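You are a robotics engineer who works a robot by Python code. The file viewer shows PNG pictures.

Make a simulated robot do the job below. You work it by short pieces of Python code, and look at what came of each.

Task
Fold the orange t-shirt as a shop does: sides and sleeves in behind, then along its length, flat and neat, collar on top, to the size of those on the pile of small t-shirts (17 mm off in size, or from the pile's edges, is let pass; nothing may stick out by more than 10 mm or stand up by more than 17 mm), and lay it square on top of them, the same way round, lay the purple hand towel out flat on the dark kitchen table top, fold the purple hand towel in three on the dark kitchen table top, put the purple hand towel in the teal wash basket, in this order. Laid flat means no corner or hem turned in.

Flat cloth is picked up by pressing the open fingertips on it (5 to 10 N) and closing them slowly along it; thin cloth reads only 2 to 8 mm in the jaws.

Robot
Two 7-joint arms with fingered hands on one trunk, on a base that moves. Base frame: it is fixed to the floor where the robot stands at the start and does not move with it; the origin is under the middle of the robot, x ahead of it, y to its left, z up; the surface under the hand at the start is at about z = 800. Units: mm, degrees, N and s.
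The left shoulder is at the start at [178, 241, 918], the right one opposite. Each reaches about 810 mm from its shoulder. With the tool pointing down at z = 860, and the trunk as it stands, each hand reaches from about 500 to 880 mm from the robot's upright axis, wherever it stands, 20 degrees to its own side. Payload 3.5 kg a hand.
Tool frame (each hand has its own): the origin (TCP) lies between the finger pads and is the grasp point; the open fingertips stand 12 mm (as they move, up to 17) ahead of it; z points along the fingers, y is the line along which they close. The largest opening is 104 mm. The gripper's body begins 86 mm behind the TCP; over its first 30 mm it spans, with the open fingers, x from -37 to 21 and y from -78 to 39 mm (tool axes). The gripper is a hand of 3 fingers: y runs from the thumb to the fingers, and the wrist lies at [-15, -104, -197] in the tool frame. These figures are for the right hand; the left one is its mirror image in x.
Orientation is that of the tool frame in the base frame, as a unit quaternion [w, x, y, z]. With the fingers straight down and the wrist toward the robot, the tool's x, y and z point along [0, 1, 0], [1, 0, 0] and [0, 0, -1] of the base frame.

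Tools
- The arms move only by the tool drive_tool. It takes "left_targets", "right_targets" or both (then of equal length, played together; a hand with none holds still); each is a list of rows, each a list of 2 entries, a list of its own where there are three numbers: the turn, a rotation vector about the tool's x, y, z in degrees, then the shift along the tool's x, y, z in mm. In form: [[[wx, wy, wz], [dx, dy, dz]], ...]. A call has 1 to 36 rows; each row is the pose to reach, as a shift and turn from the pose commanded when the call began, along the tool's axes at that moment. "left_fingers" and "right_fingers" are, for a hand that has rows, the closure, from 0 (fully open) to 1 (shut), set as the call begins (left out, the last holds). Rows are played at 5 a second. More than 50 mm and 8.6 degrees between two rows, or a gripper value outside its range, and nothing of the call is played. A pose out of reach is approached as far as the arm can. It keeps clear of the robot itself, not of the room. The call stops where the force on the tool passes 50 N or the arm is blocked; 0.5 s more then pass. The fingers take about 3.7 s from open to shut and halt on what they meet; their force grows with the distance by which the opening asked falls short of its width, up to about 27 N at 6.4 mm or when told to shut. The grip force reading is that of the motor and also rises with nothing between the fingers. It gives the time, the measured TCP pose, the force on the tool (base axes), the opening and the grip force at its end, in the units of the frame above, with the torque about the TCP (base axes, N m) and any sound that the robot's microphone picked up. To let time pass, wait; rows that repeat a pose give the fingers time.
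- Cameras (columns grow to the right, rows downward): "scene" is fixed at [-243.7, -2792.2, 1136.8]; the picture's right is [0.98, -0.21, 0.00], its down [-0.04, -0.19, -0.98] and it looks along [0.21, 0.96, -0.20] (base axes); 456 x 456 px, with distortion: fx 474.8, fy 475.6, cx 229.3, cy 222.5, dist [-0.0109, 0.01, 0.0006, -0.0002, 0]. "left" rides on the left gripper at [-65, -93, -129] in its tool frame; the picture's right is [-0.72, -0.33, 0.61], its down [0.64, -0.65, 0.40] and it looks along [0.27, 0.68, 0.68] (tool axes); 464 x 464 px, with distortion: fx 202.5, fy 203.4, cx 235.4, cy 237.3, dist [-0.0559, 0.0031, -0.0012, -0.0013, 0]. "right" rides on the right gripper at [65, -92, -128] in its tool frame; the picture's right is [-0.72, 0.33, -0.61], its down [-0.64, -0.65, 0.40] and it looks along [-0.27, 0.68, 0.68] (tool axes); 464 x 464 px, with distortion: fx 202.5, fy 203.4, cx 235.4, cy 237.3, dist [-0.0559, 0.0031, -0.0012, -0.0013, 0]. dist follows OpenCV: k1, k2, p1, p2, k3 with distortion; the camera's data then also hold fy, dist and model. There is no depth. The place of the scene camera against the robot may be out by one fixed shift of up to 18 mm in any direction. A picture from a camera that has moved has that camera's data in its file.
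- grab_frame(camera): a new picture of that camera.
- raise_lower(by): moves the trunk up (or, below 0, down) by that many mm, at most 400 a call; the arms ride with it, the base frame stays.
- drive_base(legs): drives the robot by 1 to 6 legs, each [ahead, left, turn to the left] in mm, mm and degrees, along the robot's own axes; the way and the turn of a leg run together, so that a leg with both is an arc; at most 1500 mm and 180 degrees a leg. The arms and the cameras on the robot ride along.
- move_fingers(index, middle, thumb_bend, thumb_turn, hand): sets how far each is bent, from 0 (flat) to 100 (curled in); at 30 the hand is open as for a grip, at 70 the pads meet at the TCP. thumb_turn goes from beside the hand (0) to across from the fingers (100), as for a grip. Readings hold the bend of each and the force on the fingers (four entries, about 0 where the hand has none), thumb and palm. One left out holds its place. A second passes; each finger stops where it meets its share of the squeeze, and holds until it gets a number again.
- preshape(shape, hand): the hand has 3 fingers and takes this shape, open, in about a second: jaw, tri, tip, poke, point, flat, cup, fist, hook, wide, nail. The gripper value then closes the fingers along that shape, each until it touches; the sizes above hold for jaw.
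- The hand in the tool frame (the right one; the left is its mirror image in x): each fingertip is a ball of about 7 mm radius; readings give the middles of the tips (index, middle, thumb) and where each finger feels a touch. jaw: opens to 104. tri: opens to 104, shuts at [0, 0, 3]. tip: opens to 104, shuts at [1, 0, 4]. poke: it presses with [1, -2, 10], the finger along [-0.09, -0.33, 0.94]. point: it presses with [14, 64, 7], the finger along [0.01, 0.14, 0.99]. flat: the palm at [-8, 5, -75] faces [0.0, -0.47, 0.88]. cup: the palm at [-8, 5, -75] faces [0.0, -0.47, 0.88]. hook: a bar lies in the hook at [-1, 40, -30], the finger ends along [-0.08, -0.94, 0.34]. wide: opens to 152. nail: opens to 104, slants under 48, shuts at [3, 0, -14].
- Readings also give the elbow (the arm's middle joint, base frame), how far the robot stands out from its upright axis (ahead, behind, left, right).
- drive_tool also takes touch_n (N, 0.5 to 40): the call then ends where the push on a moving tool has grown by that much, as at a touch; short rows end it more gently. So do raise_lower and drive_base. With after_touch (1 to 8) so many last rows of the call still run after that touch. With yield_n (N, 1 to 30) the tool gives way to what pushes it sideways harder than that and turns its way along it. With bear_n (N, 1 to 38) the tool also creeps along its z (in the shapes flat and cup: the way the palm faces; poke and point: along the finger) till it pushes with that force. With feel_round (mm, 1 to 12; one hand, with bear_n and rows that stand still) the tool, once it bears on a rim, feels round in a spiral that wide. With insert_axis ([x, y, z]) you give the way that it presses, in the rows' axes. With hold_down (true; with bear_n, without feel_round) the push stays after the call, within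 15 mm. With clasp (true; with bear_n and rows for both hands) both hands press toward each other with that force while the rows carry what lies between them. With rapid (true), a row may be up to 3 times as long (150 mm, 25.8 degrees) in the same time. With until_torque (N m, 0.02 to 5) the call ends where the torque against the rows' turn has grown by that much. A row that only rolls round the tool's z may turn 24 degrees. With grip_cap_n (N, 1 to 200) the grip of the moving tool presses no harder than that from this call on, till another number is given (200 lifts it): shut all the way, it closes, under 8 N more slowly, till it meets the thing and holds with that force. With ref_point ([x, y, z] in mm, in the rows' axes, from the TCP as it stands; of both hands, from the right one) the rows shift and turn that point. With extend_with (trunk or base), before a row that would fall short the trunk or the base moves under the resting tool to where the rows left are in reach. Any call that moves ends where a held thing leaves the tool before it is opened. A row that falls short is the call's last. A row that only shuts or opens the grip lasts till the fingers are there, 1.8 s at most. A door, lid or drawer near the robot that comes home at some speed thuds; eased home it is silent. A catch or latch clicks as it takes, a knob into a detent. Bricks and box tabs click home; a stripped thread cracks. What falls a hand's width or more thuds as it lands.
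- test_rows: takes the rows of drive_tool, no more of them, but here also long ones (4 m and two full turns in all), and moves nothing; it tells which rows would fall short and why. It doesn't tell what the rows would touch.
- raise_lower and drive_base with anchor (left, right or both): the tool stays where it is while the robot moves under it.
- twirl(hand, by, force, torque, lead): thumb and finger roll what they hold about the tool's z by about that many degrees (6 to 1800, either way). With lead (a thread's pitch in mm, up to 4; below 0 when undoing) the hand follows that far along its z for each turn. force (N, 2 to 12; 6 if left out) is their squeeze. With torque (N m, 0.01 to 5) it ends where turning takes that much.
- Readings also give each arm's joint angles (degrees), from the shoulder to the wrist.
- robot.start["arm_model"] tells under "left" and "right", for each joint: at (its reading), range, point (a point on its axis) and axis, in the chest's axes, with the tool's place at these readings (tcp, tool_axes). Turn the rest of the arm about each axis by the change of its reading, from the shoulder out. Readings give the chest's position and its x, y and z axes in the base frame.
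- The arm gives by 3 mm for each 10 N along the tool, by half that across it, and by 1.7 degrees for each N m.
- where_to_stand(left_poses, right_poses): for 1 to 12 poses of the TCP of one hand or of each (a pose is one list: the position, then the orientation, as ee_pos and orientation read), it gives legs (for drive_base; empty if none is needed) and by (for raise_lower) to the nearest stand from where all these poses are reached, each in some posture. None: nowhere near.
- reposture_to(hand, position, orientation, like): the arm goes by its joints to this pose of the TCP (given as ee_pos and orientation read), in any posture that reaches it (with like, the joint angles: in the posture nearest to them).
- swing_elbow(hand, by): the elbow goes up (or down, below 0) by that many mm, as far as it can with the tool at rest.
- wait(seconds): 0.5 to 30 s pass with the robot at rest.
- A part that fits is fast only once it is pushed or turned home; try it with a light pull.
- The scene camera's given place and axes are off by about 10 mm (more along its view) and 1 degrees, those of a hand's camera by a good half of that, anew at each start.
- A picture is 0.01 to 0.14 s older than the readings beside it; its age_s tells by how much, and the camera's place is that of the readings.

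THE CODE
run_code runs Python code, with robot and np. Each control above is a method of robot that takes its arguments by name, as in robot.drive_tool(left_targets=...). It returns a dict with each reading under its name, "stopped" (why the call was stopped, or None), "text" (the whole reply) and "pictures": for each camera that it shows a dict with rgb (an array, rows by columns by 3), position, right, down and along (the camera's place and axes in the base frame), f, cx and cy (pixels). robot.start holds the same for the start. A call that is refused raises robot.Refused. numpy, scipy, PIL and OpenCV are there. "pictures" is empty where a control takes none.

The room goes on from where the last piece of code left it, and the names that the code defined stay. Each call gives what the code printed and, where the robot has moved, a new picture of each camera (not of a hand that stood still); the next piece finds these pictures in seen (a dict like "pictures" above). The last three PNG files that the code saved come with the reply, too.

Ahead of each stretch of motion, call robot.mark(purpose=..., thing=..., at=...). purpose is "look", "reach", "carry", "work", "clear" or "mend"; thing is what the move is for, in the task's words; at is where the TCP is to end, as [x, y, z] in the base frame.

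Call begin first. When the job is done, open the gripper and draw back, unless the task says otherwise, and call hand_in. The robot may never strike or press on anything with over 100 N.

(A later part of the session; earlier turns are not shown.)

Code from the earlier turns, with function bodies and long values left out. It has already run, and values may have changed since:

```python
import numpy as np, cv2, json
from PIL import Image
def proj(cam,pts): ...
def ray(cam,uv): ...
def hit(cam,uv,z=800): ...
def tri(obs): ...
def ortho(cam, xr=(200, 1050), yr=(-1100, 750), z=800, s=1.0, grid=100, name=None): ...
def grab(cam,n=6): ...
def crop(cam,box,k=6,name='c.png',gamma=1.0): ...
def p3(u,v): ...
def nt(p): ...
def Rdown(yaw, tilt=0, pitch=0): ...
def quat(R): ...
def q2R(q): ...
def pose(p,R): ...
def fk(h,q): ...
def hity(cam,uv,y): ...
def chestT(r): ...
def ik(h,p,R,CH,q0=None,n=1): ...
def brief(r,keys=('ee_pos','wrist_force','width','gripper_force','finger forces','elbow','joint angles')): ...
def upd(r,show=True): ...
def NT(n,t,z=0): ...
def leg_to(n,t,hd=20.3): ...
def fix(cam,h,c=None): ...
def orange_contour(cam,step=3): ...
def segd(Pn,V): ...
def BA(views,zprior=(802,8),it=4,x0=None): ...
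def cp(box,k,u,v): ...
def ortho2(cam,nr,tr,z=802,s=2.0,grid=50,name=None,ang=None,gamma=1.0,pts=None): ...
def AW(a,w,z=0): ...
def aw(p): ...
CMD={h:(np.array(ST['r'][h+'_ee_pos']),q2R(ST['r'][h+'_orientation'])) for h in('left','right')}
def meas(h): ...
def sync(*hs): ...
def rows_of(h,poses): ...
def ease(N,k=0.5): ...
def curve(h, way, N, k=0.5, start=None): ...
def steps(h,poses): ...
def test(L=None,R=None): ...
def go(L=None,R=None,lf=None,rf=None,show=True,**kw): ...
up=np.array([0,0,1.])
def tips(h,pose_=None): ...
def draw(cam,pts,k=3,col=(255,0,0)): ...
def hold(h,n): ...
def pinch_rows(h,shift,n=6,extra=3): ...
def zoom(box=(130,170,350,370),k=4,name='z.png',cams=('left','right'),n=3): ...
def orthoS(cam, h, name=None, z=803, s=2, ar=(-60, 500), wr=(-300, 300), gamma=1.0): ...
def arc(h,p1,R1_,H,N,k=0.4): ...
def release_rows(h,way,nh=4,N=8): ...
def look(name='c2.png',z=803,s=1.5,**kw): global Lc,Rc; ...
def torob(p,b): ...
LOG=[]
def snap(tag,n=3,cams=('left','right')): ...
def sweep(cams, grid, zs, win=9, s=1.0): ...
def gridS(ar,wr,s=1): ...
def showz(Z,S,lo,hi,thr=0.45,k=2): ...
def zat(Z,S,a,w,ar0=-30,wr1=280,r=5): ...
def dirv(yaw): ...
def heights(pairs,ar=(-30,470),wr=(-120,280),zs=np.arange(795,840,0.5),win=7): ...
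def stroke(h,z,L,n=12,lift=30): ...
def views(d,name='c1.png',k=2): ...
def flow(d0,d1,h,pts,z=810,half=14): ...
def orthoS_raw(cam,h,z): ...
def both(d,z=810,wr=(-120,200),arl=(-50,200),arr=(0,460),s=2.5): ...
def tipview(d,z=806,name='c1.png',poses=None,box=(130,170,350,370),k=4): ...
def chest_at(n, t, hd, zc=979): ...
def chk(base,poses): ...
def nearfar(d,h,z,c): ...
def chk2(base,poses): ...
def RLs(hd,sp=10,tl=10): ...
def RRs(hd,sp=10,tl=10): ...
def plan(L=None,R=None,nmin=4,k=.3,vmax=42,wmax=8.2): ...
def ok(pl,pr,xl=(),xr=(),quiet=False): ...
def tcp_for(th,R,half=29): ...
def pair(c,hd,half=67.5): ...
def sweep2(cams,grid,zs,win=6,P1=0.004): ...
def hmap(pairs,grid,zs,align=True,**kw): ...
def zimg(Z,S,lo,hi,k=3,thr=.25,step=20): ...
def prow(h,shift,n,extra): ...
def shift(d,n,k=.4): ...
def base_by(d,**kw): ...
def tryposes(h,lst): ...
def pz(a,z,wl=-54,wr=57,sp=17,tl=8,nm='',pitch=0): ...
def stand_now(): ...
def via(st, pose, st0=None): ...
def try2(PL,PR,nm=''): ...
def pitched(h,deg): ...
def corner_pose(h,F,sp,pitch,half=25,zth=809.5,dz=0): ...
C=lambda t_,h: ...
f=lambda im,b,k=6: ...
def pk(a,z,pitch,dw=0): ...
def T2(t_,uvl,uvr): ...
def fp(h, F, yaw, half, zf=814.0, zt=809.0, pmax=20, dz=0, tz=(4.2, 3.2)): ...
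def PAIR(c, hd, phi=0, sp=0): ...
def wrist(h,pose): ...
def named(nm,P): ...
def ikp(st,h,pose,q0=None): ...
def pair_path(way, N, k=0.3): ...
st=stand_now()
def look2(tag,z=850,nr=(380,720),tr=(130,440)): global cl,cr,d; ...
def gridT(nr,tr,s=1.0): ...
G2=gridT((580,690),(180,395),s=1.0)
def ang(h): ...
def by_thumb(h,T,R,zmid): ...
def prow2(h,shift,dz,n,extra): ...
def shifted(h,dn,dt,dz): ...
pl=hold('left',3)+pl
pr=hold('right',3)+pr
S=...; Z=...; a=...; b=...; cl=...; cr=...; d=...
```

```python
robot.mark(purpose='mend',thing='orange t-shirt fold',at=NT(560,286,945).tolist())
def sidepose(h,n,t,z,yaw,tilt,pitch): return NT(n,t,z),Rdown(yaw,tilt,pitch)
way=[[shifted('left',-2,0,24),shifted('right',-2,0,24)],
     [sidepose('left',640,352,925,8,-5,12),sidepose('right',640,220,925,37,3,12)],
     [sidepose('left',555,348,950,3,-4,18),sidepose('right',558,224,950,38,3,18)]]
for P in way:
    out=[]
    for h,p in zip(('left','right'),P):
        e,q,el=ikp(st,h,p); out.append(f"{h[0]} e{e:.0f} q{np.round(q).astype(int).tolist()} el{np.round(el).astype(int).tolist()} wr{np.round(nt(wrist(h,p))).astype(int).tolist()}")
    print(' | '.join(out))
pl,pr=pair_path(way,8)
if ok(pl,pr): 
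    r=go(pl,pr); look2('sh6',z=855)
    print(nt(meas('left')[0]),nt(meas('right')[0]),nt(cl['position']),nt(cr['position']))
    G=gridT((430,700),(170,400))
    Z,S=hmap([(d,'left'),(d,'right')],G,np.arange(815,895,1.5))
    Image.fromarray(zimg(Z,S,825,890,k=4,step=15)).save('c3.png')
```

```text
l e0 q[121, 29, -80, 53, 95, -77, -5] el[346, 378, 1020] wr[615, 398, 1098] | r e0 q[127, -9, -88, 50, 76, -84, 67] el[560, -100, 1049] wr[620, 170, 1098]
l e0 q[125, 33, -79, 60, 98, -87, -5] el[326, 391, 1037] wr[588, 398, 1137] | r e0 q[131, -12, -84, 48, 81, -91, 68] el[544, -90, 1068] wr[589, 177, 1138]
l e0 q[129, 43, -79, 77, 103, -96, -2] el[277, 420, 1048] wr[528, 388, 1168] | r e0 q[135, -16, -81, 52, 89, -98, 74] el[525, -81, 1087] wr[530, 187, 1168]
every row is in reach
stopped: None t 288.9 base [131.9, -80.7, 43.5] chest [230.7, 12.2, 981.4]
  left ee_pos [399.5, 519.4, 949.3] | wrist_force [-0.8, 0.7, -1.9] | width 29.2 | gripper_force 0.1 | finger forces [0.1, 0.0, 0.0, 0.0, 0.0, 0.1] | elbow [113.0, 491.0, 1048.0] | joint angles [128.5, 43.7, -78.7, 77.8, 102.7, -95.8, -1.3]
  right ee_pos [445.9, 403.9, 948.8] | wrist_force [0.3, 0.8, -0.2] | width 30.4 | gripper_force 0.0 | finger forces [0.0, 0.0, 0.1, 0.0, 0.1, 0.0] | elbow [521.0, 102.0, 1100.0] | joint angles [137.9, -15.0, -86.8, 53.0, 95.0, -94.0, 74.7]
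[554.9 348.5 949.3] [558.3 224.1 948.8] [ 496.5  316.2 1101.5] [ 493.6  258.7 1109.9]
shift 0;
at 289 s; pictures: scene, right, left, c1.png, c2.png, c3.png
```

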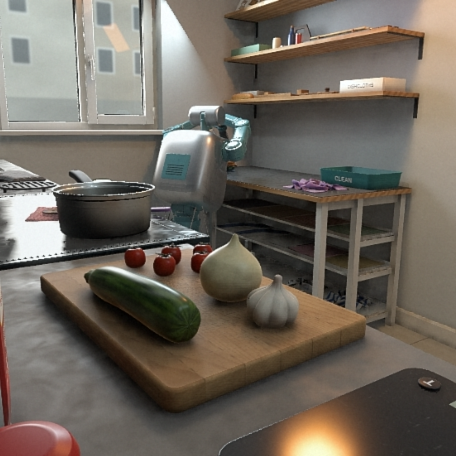

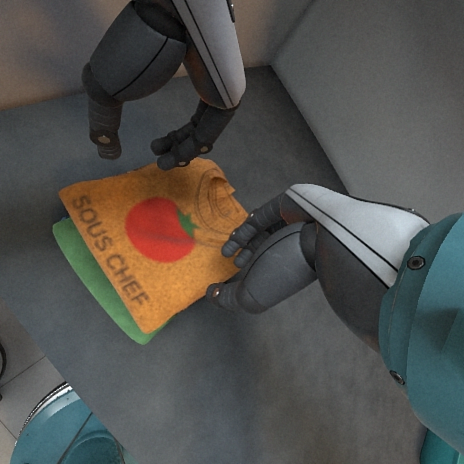

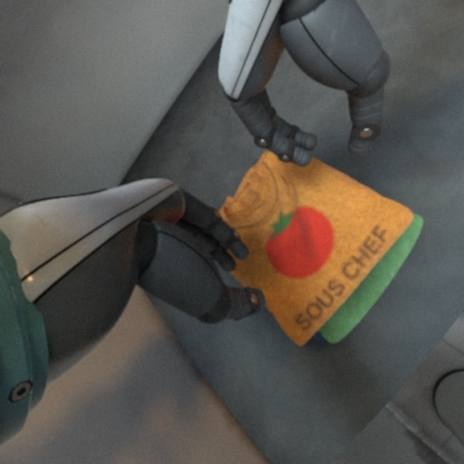

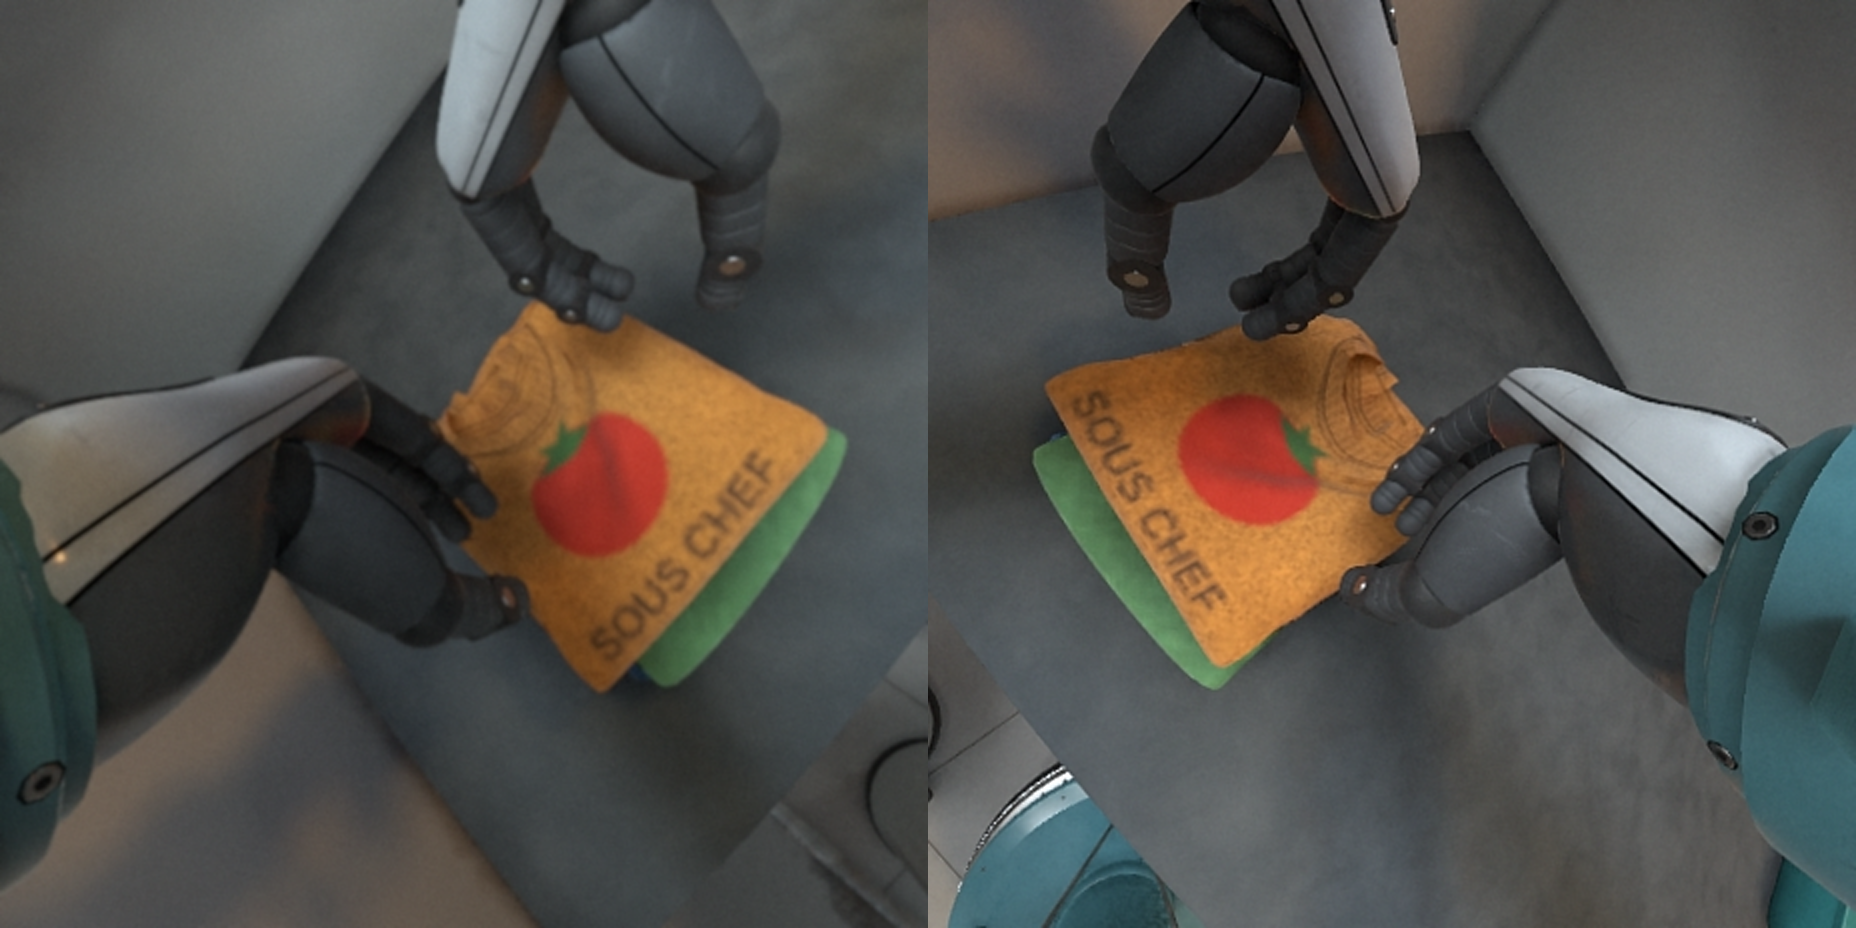

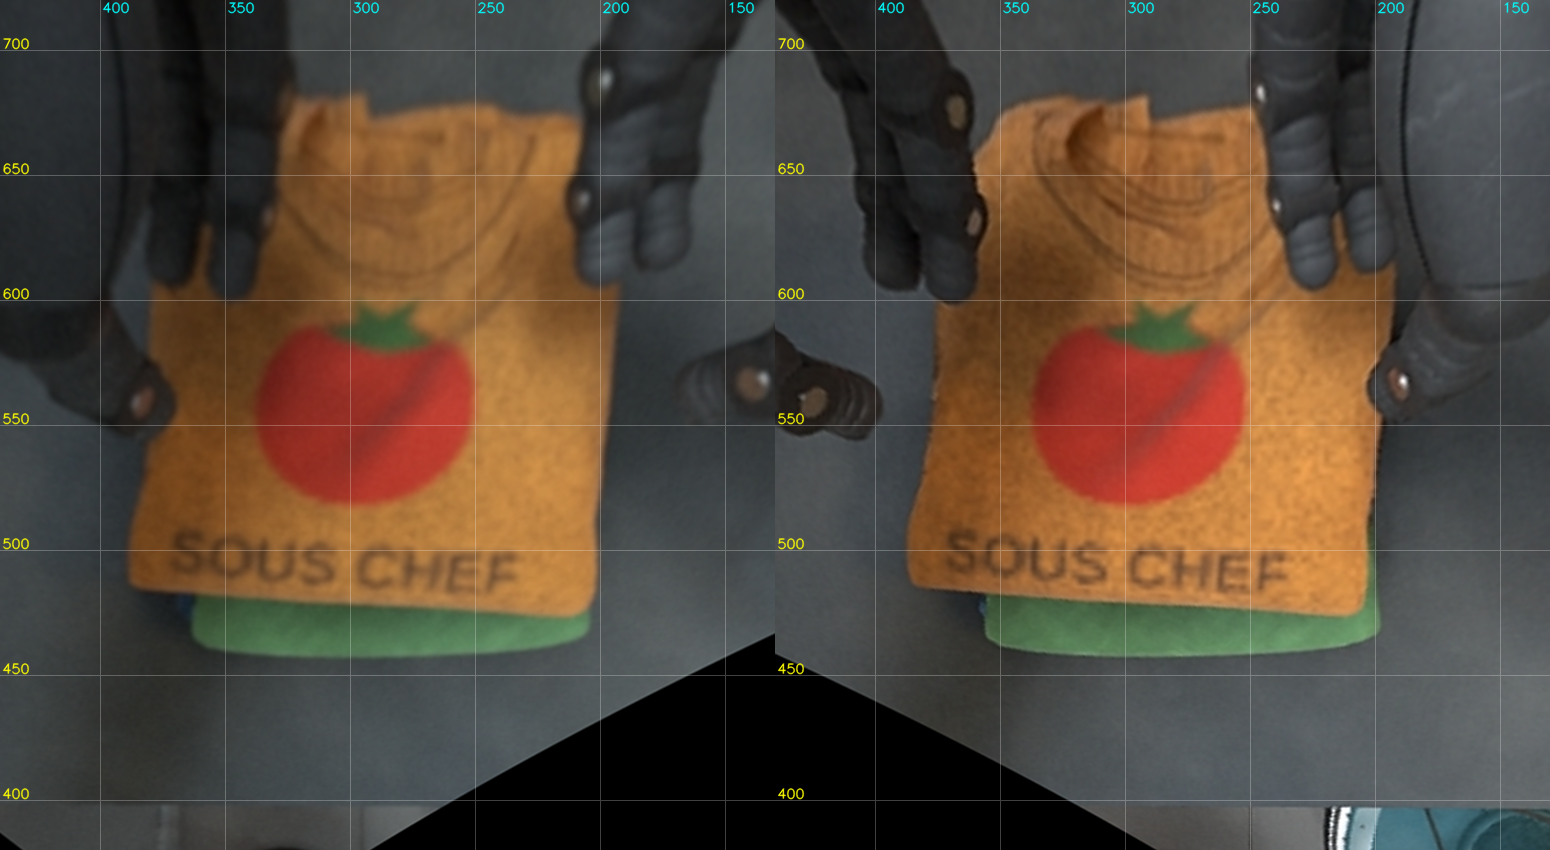

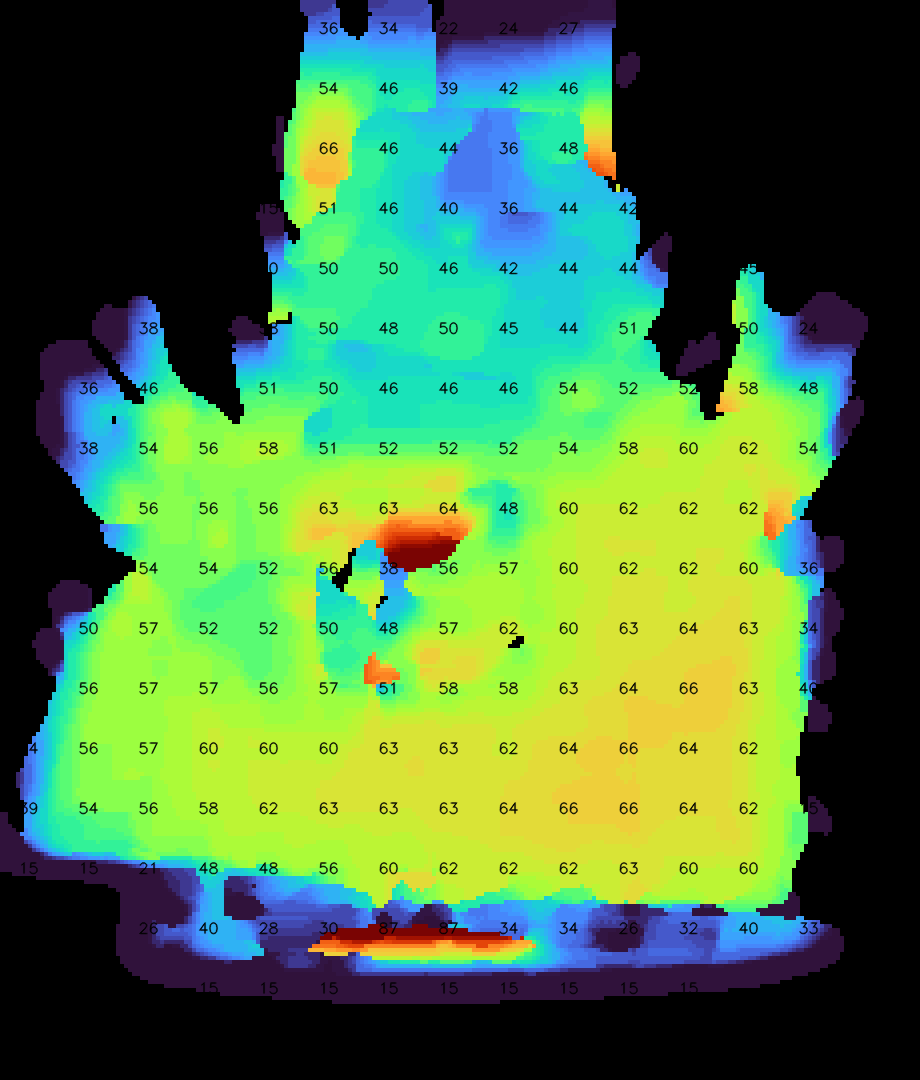

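```python
d0=[x for x in LOG if x['tag']=='pre_lay'][-1]
print([x['tag'] for x in LOG[-22:]])
G4=gridT((445,560),(180,400))
Z,S=hmap([(d,'left'),(d,'right'),([x for x in LOG if x['tag']=='lay6'][-1],'left')][:2],G4,np.arange(815,880,1.0),win=8)
Image.fromarray(zimg(Z,S,825,875,k=6,step=10,thr=.15)).save('c1.png')
for yawl,yawr in((3,38),(10,35),(15,35)):
  for pit in(0,-6,-12):
    RL=Rdown(yawl,-3,pit); RR=Rdown(yawr,3,pit)
    PL=(NT(492,360,858),RL); PR=(NT(484,228,858),RR)
    out=[]
    for h,p in(('left',PL),('right',PR),('left',(NT(468,348,865),RL)),('right',(NT(472,216,865),RR))):
        e,q,el=ikp(st,h,p); out.append(f"{h[0]} e{e:.0f} j2 {q[1]:.0f} j4 {q[3]:.0f} j6 {q[5]:.0f} j7 {q[6]:.0f} el{np.round(el).astype(int).tolist()} wr{np.round(nt(wrist(h,p))).astype(int).tolist()[:2]}")
    print(yawl,yawr,pit,' | '.join(out))
```

```text
['corner down', 'corner closed', 'pick lifted', 'deep hover', 'deep down', 'deep closed', 'deep lifted', 'hanging', 'over pile', 'pre_lay', 'lay1', 'lay2', 'lay3', 'lay4', 'lay5', 'lay6', 'sh1', 'sh2', 'sh3', 'sh4', 'sh5', 'sh6']
shift 0; 3 38 0 l e0 j2 74 j4 112 j6 -67 j7 -1 el[133, 462, 986] wr[400, 415] | r e0 j2 -17 j4 85 j6 -89 j7 109 el[520, -75, 1087] wr[393, 172] | l e0 j2 78 j4 118 j6 -67 j7 2 el[112, 461, 988] wr[376, 403] | r e0 j2 -16 j4 89 j6 -91 j7 112 el[520, -80, 1094] wr[381, 160]
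3 38 -6 l e0 j2 78 j4 115 j6 -60 j7 -2 el[112, 461, 975] wr[381, 420] | r e0 j2 -19 j4 88 j6 -91 j7 114 el[513, -71, 1090] wr[373, 167] | l e0 j2 82 j4 121 j6 -60 j7 -0 el[89, 458, 984] wr[357, 408] | r e0 j2 -18 j4 92 j6 -93 j7 116 el[513, -75, 1097] wr[361, 155]
3 38 -12 l e0 j2 82 j4 118 j6 -51 j7 -5 el[89, 458, 978] wr[363, 425] | r e0 j2 -20 j4 91 j6 -93 j7 118 el[506, -66, 1091] wr[355, 162] | l e0 j2 86 j4 123 j6 -52 j7 -3 el[67, 453, 980] wr[339, 413] | r e0 j2 -19 j4 94 j6 -95 j7 120 el[505, -69, 1098] wr[343, 150]
10 35 0 l e0 j2 75 j4 115 j6 -66 j7 9 el[128, 462, 987] wr[394, 403] | r e0 j2 -18 j4 84 j6 -90 j7 111 el[515, -71, 1088] wr[390, 177] | l e0 j2 78 j4 121 j6 -67 j7 12 el[108, 460, 989] wr[370, 391] | r e0 j2 -17 j4 88 j6 -92 j7 114 el[515, -76, 1095] wr[378, 165]
10 35 -6 l e0 j2 78 j4 119 j6 -61 j7 9 el[108, 461, 974] wr[374, 406] | r e0 j2 -20 j4 87 j6 -92 j7 116 el[507, -67, 1091] wr[370, 173] | l e0 j2 83 j4 124 j6 -60 j7 11 el[85, 457, 985] wr[350, 394] | r e0 j2 -19 j4 90 j6 -94 j7 118 el[507, -71, 1098] wr[358, 161]
10 35 -12 l e0 j2 83 j4 122 j6 -50 j7 8 el[84, 457, 980] wr[356, 409] | r e0 j2 -22 j4 89 j6 -95 j7 120 el[499, -61, 1092] wr[352, 169] | l e0 j2 87 j4 127 j6 -52 j7 10 el[62, 452, 980] wr[332, 397] | r e0 j2 -21 j4 92 j6 -96 j7 122 el[499, -65, 1099] wr[340, 157]
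15 35 0 l e0 j2 75 j4 117 j6 -66 j7 17 el[127, 462, 988] wr[391, 395] | r e0 j2 -18 j4 84 j6 -90 j7 111 el[515, -71, 1088] wr[390, 177] | l e0 j2 78 j4 123 j6 -68 j7 19 el[107, 460, 989] wr[367, 383] | r e0 j2 -17 j4 88 j6 -92 j7 114 el[515, -76, 1095] wr[378, 165]
15 35 -6 l e0 j2 79 j4 121 j6 -61 j7 17 el[107, 461, 973] wr[371, 396] | r e0 j2 -20 j4 87 j6 -92 j7 116 el[507, -67, 1091] wr[370, 173] | l e0 j2 83 j4 126 j6 -61 j7 19 el[85, 457, 982] wr[347, 384] | r e0 j2 -19 j4 90 j6 -94 j7 118 el[507, -71, 1098] wr[358, 161]
15 35 -12 l e0 j2 83 j4 124 j6 -53 j7 17 el[84, 457, 973] wr[352, 397] | r e0 j2 -22 j4 89 j6 -95 j7 120 el[499, -61, 1092] wr[352, 169] | l e0 j2 87 j4 130 j6 -53 j7 19 el[61, 452, 980] wr[328, 385] | r e0 j2 -21 j4 92 j6 -96 j7 122 el[499, -65, 1099] wr[340, 157]
at 289 s; pictures: c1.png
```

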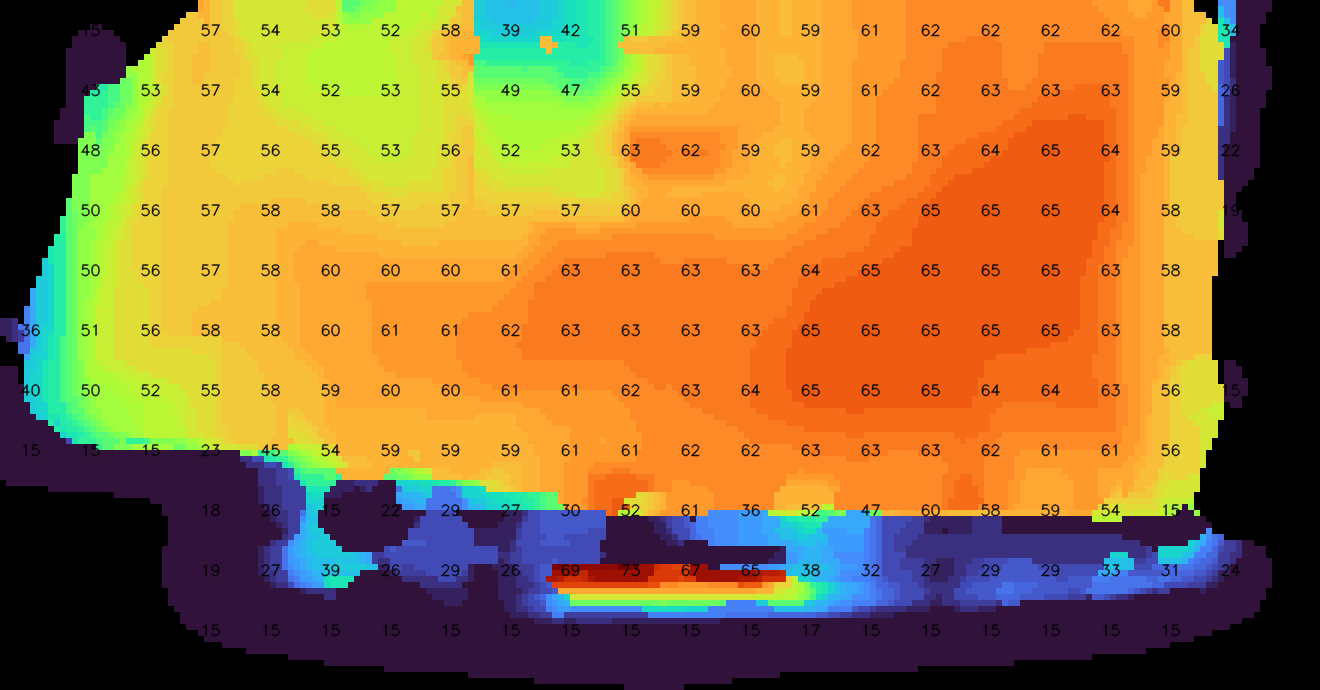

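```python
print([ (j['range']) for j in robot.start['arm_model']['right']['joints']] if 'joints' in robot.start['arm_model']['right'] else robot.start['arm_model']['right'].keys())
def by_tips(h,T,R,zt,half):
    # thumb tip middle at T (n,t) and height zt, for a half distance between the tip middles
    th=np.array([-0.8,-half,3.1]); return NT(T[0],T[1],zt)-R@th,R
def ftips(h,P,half):
    sx=-1 if h=='left' else 1
    return nt(P[0]+np.array([[6*sx,half,4],[-11*sx,half,3.6],[-.8,-half,3.1]])@P[1].T)
for back in(60,80):
  a=np.radians(23.2); st2=(st[0]-back*np.cos(a),st[1]-back*np.sin(a),43.5)
  for yawl,yawr in((5,32),):
    RL=Rdown(yawl,-2,-15); RR=Rdown(yawr,2,-15)
    PL=by_tips('left',(471,358),RL,849,18); PR=by_tips('right',(463,224),RR,850,18)
    print(np.round(ftips('left',PL,18)).tolist(),np.round(ftips('right',PR,18)).tolist())
    out=[]
    for h,p in(('left',PL),('right',PR),('left',(PL[0]+NT(-20,-13,8),RL)),('right',(PR[0]+NT(-10,-13,8),RR)),('left',(NT(650,330,880),Rdown(12,-3,5)))):
        e,q,el=ikp(st2,h,p); out.append(f"{h[0]} e{e:.0f} j2 {q[1]:.0f} j4 {q[3]:.0f} j6 {q[5]:.0f} j7 {q[6]:.0f} el{np.round(el).astype(int).tolist()} wr{np.round(nt(wrist(h,p))).astype(int).tolist()[:2]}")
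    print(back,' | '.join(out))
```

```text
dict_keys(['at', 'range', 'point', 'axis', 'slides', 'tcp', 'tool_axes'])
[[503.0, 344.0, 858.0], [508.0, 360.0, 857.0], [471.0, 358.0, 849.0]] [[496.0, 237.0, 859.0], [499.0, 221.0, 858.0], [463.0, 224.0, 850.0]]
60 l e0 j2 75 j4 109 j6 -49 j7 -5 el[72, 439, 966] wr[347, 415] | r e0 j2 -23 j4 77 j6 -96 j7 111 el[450, -75, 1061] wr[335, 177] | l e0 j2 79 j4 115 j6 -48 j7 -2 el[53, 437, 979] wr[327, 402] | r e0 j2 -22 j4 82 j6 -94 j7 115 el[444, -82, 1087] wr[325, 164] | l e0 j2 27 j4 52 j6 -76 j7 -5 el[301, 348, 1003] wr[568, 368]
[[503.0, 344.0, 858.0], [508.0, 360.0, 857.0], [471.0, 358.0, 849.0]] [[496.0, 237.0, 859.0], [499.0, 221.0, 858.0], [463.0, 224.0, 850.0]]
80 l e0 j2 71 j4 104 j6 -50 j7 -7 el[72, 431, 965] wr[347, 415] | r e0 j2 -23 j4 74 j6 -94 j7 109 el[432, -83, 1059] wr[335, 177] | l e0 j2 75 j4 110 j6 -49 j7 -4 el[53, 431, 975] wr[327, 402] | r e0 j2 -22 j4 78 j6 -92 j7 113 el[427, -90, 1086] wr[325, 164] | l e0 j2 20 j4 39 j6 -78 j7 -13 el[305, 314, 1005] wr[568, 368]
at 289 s; pictures: none, as the robot has not moved
```

```python
print(robot.start['arm_model']['right']['range'])
for dn,dt in((-60,-10),(-80,-10),(-70,-15)):
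  st2=(st[0]+dn,st[1]+dt,43.5)
  for yawl,yawr in((8,38),):
    RL=Rdown(yawl,-2,-15); RR=Rdown(yawr,3,-15)
    PL=by_tips('left',(471,358),RL,849,18); PR=by_tips('right',(463,221),RR,850,18)
    print(np.round(ftips('left',PL,18)).tolist(),np.round(ftips('right',PR,18)).tolist())
    out=[]
    for h,p in(('left',PL),('right',PR),('left',(PL[0]+NT(-20,-13,8),RL)),('right',(PR[0]+NT(-10,-13,8),RR)),('left',(NT(650,330,880),Rdown(12,-3,5)))):
        e,q,el=ikp(st2,h,p); out.append(f"{h[0]} e{e:.0f} j2 {q[1]:.0f} j4 {q[3]:.0f} j6 {q[5]:.0f} j7 {q[6]:.0f} el{np.round(el).astype(int).tolist()} wr{np.round(nt(wrist(h,p))).astype(int).tolist()[:2]}")
    print(dn,dt,' | '.join(out))
```

```text
[[-66.0, 170.0], [-23.0, 147.0], [-147.0, 147.0], [2.0, 144.0], [-164.0, 164.0], [-115.0, 115.0], [-172.0, 172.0]]
[[504.0, 346.0, 858.0], [508.0, 362.0, 857.0], [471.0, 358.0, 849.0]] [[494.0, 238.0, 859.0], [499.0, 221.0, 858.0], [463.0, 221.0, 850.0]]
-60 -10 l e0 j2 74 j4 112 j6 -48 j7 4 el[71, 452, 972] wr[344, 408] | r e0 j2 -17 j4 88 j6 -90 j7 113 el[463, -86, 1083] wr[342, 158] | l e0 j2 78 j4 118 j6 -47 j7 8 el[53, 451, 980] wr[324, 395] | r e0 j2 -15 j4 92 j6 -92 j7 115 el[465, -93, 1091] wr[332, 145] | l e0 j2 25 j4 53 j6 -76 j7 -4 el[300, 357, 1003] wr[568, 368]
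[[504.0, 346.0, 858.0], [508.0, 362.0, 857.0], [471.0, 358.0, 849.0]] [[494.0, 238.0, 859.0], [499.0, 221.0, 858.0], [463.0, 221.0, 850.0]]
-80 -10 l e0 j2 70 j4 109 j6 -49 j7 4 el[72, 452, 967] wr[344, 408] | r e0 j2 -15 j4 87 j6 -88 j7 111 el[452, -92, 1080] wr[342, 158] | l e0 j2 74 j4 114 j6 -48 j7 8 el[54, 452, 978] wr[324, 395] | r e0 j2 -13 j4 91 j6 -90 j7 113 el[454, -100, 1087] wr[332, 145] | l e0 j2 19 j4 42 j6 -76 j7 -9 el[301, 332, 1007] wr[568, 368]
[[504.0, 346.0, 858.0], [508.0, 362.0, 857.0], [471.0, 358.0, 849.0]] [[494.0, 238.0, 859.0], [499.0, 221.0, 858.0], [463.0, 221.0, 850.0]]
-70 -15 l e0 j2 72 j4 110 j6 -49 j7 3 el[71, 448, 967] wr[344, 408] | r e0 j2 -17 j4 86 j6 -88 j7 112 el[454, -91, 1080] wr[342, 158] | l e0 j2 76 j4 115 j6 -48 j7 6 el[53, 447, 978] wr[324, 395] | r e0 j2 -15 j4 90 j6 -91 j7 113 el[457, -98, 1088] wr[332, 145] | l e0 j2 22 j4 47 j6 -77 j7 -7 el[301, 340, 1004] wr[568, 368]
at 289 s; pictures: none, as the robot has not moved
```

```python
robot.mark(purpose='mend',thing='orange t-shirt fold',at=NT(488,356,856).tolist())
r=base_by(NT(-70,-15)); st=stand_now(); print(st)
RL=Rdown(8,-2,-15); RR=Rdown(38,3,-15)
PL=by_tips('left',(471,358),RL,849,18); PR=by_tips('right',(463,223),RR,850,18)
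hv=26
pl,pr=pair_path([[(PL[0]+up*hv,RL),(PR[0]+up*hv,RR)]],7)
print(steps('left',pl),steps('right',pr))
if ok(pl,pr,[PL],[PR]):
    r=go(pl,pr,lf=0.79,rf=0.79); look2('fo1',z=850,nr=(420,700),tr=(150,420))
    print(np.round(nt(tips('left')),1),np.round(nt(tips('right')),1),nt(np.array(r['left_elbow'])))
    Z,S=hmap([(d,'left'),(d,'right')],G4,np.arange(815,880,1.0),win=8)
    Image.fromarray(zimg(Z,S,825,875,k=6,step=10,thr=.15)).save('c3.png')
```

```text
stopped: None t 290.4 base [75.9, -117.7, 43.4] chest [170.5, -26.5, 981.4]
  left ee_pos [340.6, 479.9, 949.4] | wrist_force [-0.1, 0.5, -2.2] | width 29.2 | gripper_force 0.1 | finger forces [0.1, 0.1, 0.1, 0.0, 0.1, 0.0] | elbow [54.0, 453.0, 1048.0] | joint angles [128.5, 43.7, -78.7, 77.9, 102.7, -95.8, -1.2]
  right ee_pos [386.8, 365.3, 949.7] | wrist_force [1.1, 0.1, -0.9] | width 30.4 | gripper_force 0.1 | finger forces [0.0, 0.1, 0.0, 0.0, 0.1, 0.1] | elbow [460.0, 63.0, 1100.0] | joint angles [137.9, -15.2, -86.8, 52.7, 94.9, -94.1, 74.5]
(np.float64(30.351443946870823), np.float64(-136.72194355823046), 43.4)
(np.float64(11.812488044868633), np.float64(5.60407082123734)) (np.float64(11.643866441344613), np.float64(5.50997324729118))
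every row is in reach
stopped: None t 293.0 base [75.6, -117.9, 43.4] chest [169.7, -27.2, 982.8]
  left ee_pos [334.4, 503.2, 881.8] | wrist_force [-0.2, 0.2, 2.4] | width 21.6 | gripper_force 0.1 | finger forces [0.0, 0.1, 0.0, 0.0, 0.0, 0.0] | elbow [-85.0, 445.0, 978.0] | joint angles [109.4, 71.7, -73.9, 108.5, 93.7, -51.4, 2.7]
  right ee_pos [370.1, 381.2, 883.4] | wrist_force [-1.1, -0.5, -0.9] | width 21.6 | gripper_force 0.1 | finger forces [0.1, 0.0, 0.1, 0.0, 0.0, 0.0] | elbow [464.0, 74.0, 1072.0] | joint angles [132.1, -16.2, -94.3, 83.6, 59.8, -93.8, 106.4]
[[504.2 346.  883. ]
 [508.1 362.4 882.6]
 [471.  359.6 873.7]] [[494.4 239.8 884.9]
 [500.  223.9 883.5]
 [463.7 224.  875.7]] [ 74.7 446.9 978. ]
shift 0;
at 293 s; pictures: scene, right, left, c1.png, c2.png, c3.png
```

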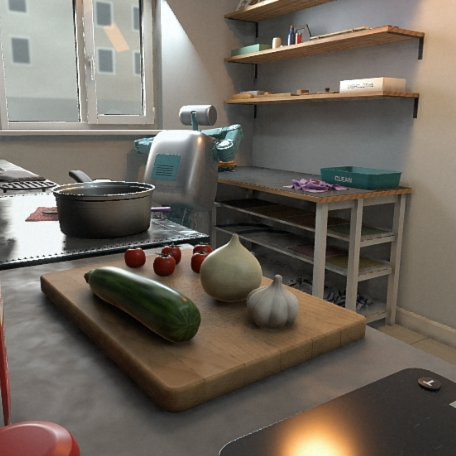

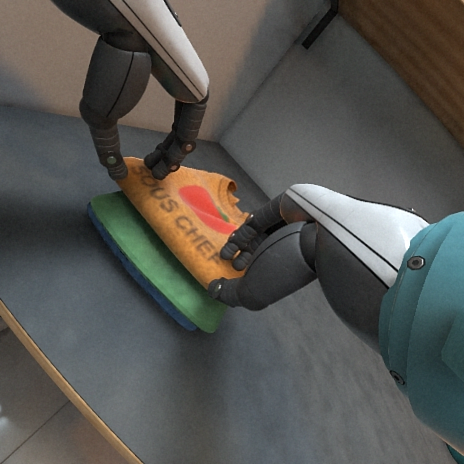

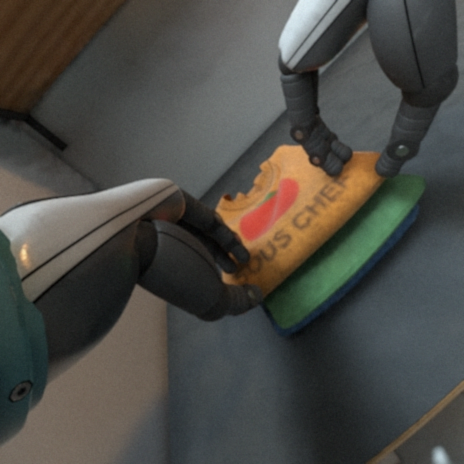

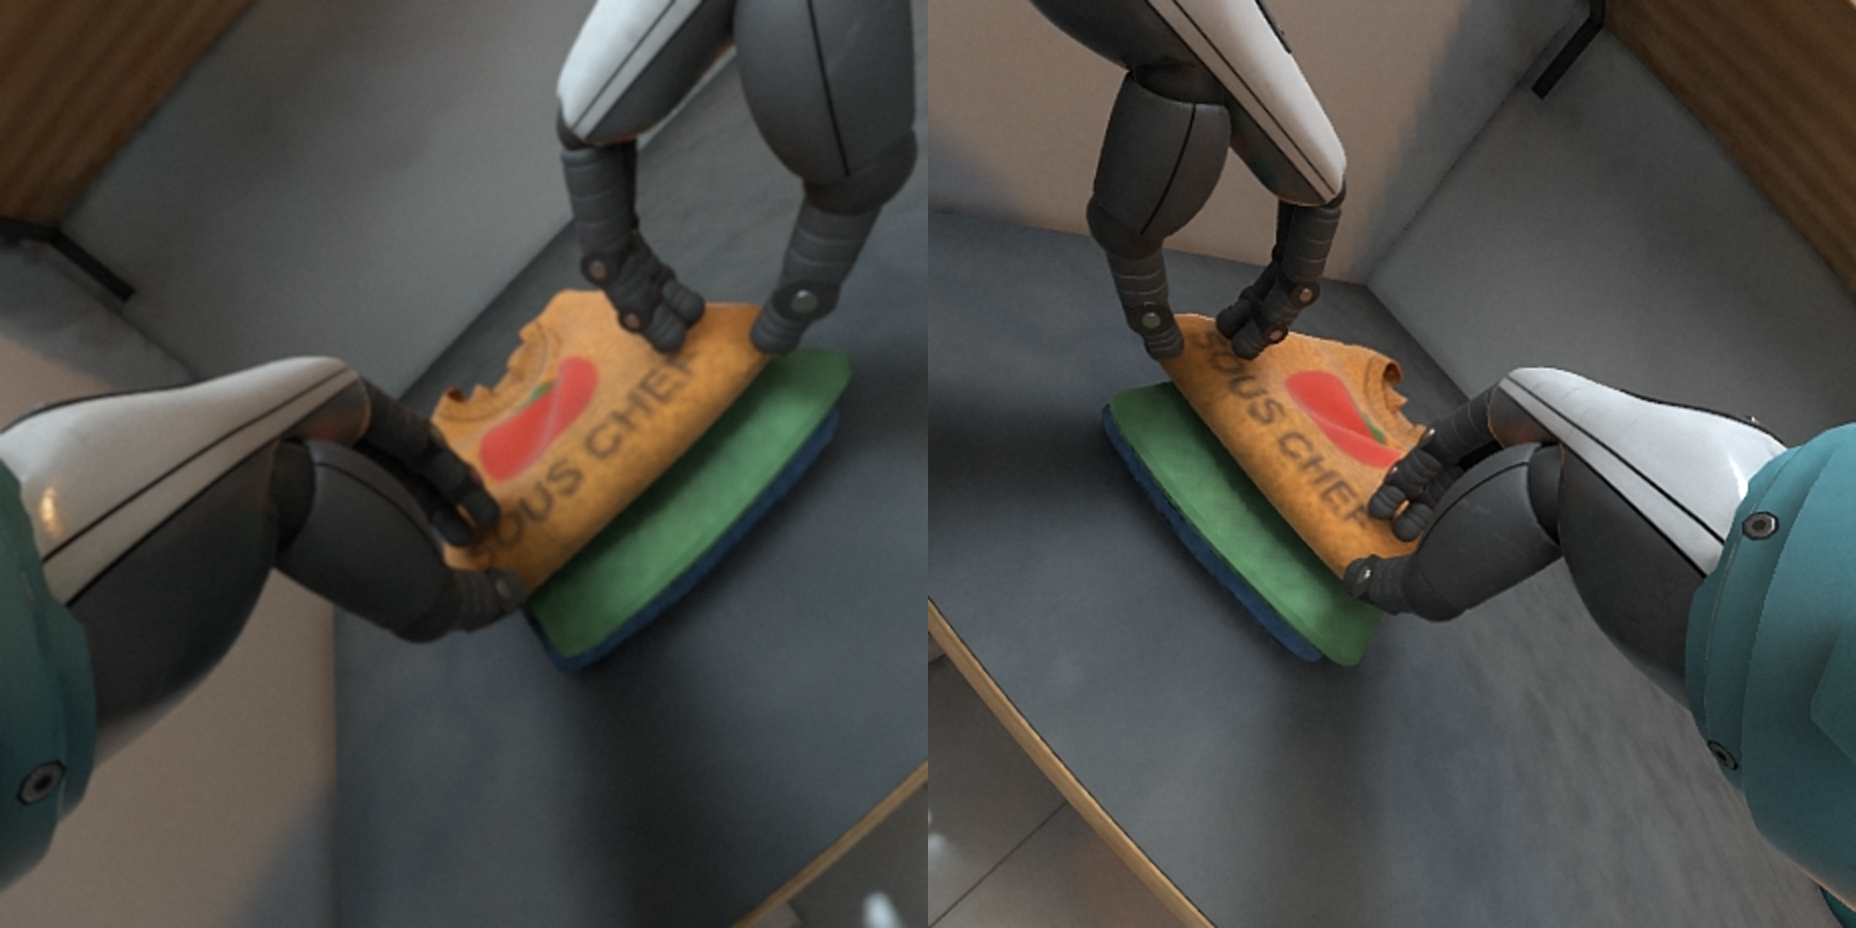

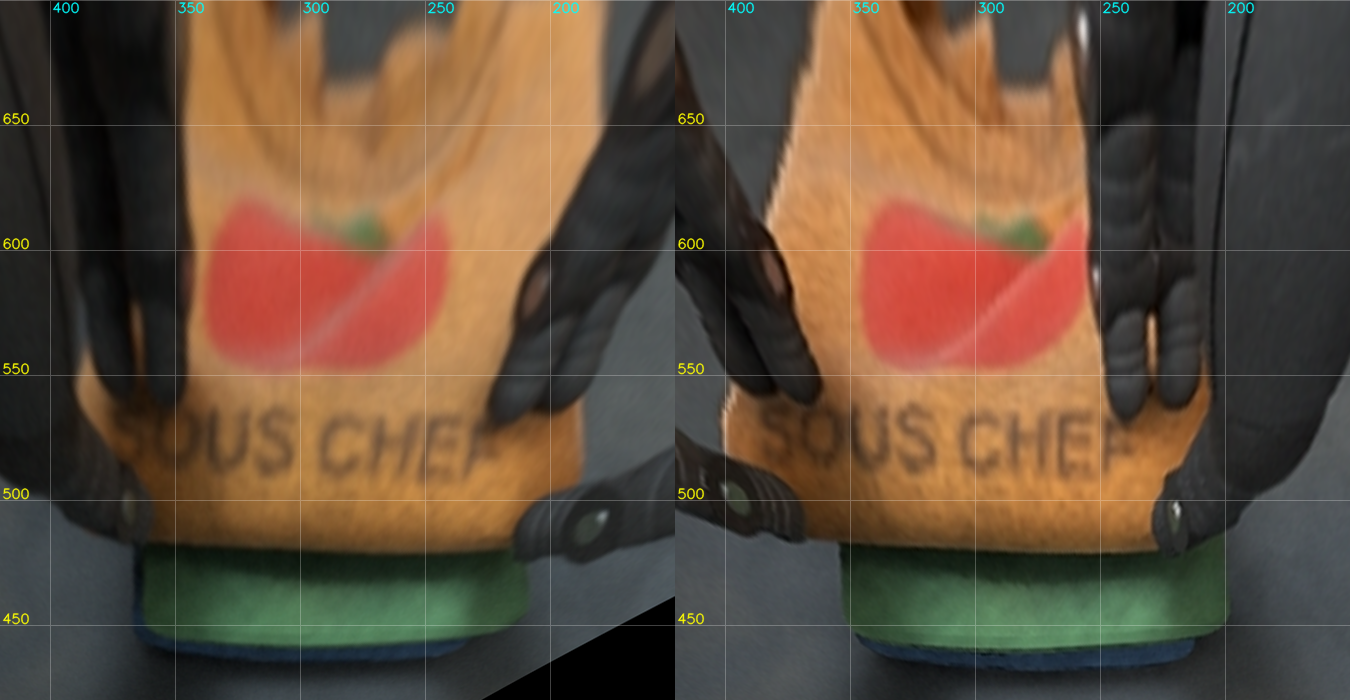

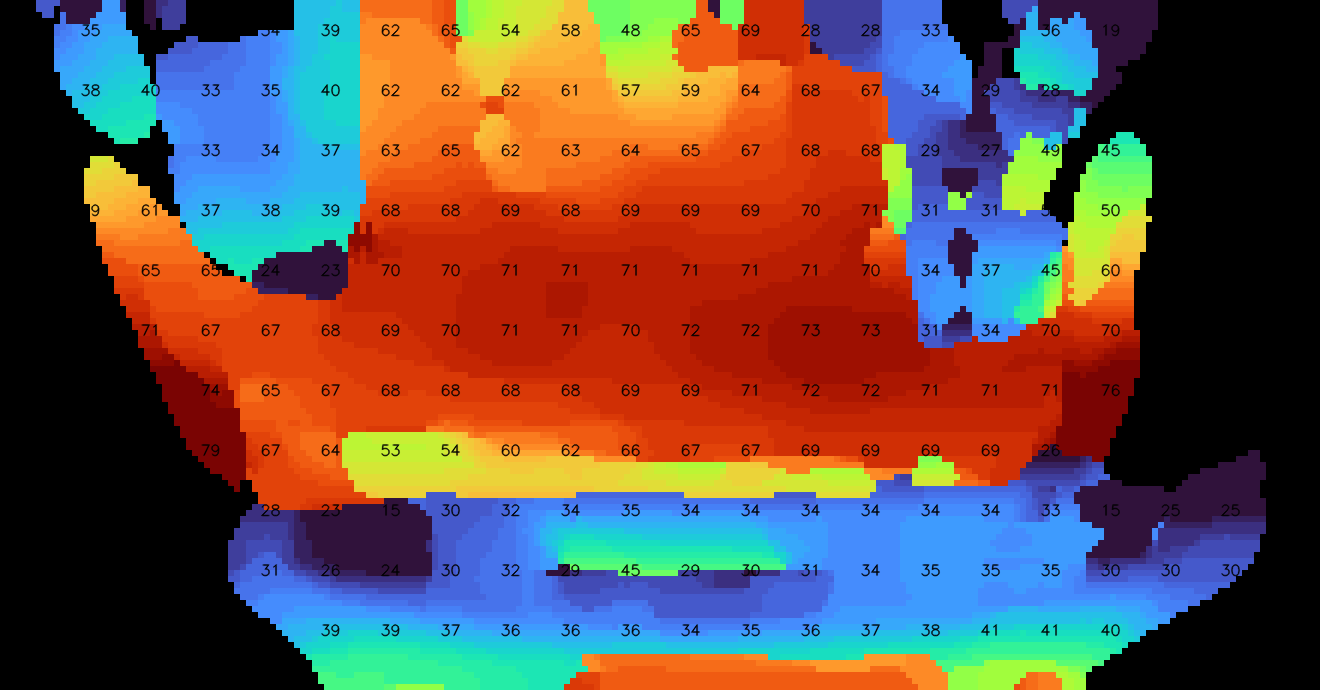

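```python
PL=by_tips('left',(471,356),RL,849.5,18); PR=by_tips('right',(463,222),RR,850,18)
pl,pr=pair_path([[PL,PR]],4)
r=go(pl,pr); d=snap('fo2',3); views(d)
print(np.round(nt(tips('left')),1),np.round(nt(tips('right')),1))
zoom(box=(70,110,440,390),k=3,name='c2.png')
Z,S=hmap([(d,'left'),(d,'right')],G4,np.arange(815,880,1.0),win=8)
Image.fromarray(zimg(Z,S,825,875,k=6,step=10,thr=.15)).save('c3.png')
```

```text
stopped: None t 294.2 base [75.6, -117.9, 43.4] chest [169.8, -27.2, 981.9]
  left ee_pos [334.0, 501.0, 858.6] | wrist_force [-0.6, 0.3, 4.6] | width 22.0 | gripper_force 0.1 | finger forces [0.1, 0.1, 0.0, 0.0, 1.0, 0.1] | elbow [-89.0, 444.0, 971.0] | joint angles [106.6, 72.6, -75.0, 110.1, 91.6, -47.9, 3.0]
  right ee_pos [369.7, 380.1, 858.2] | wrist_force [-0.5, 0.1, 1.5] | width 22.0 | gripper_force 0.1 | finger forces [0.1, 0.0, 0.1, 0.1, 0.3, 0.1] | elbow [469.0, 79.0, 1048.0] | joint angles [127.3, -16.2, -94.4, 84.9, 55.1, -95.4, 107.5]
[[503.1 344.1 859.8]
 [506.9 360.5 859.5]
 [469.9 357.7 850.4]] [[493.7 238.9 859.7]
 [499.3 223.  858.3]
 [462.9 223.2 850.5]]
shift -1;
at 295 s; pictures: scene, right, left, c1.png, c3.png
```

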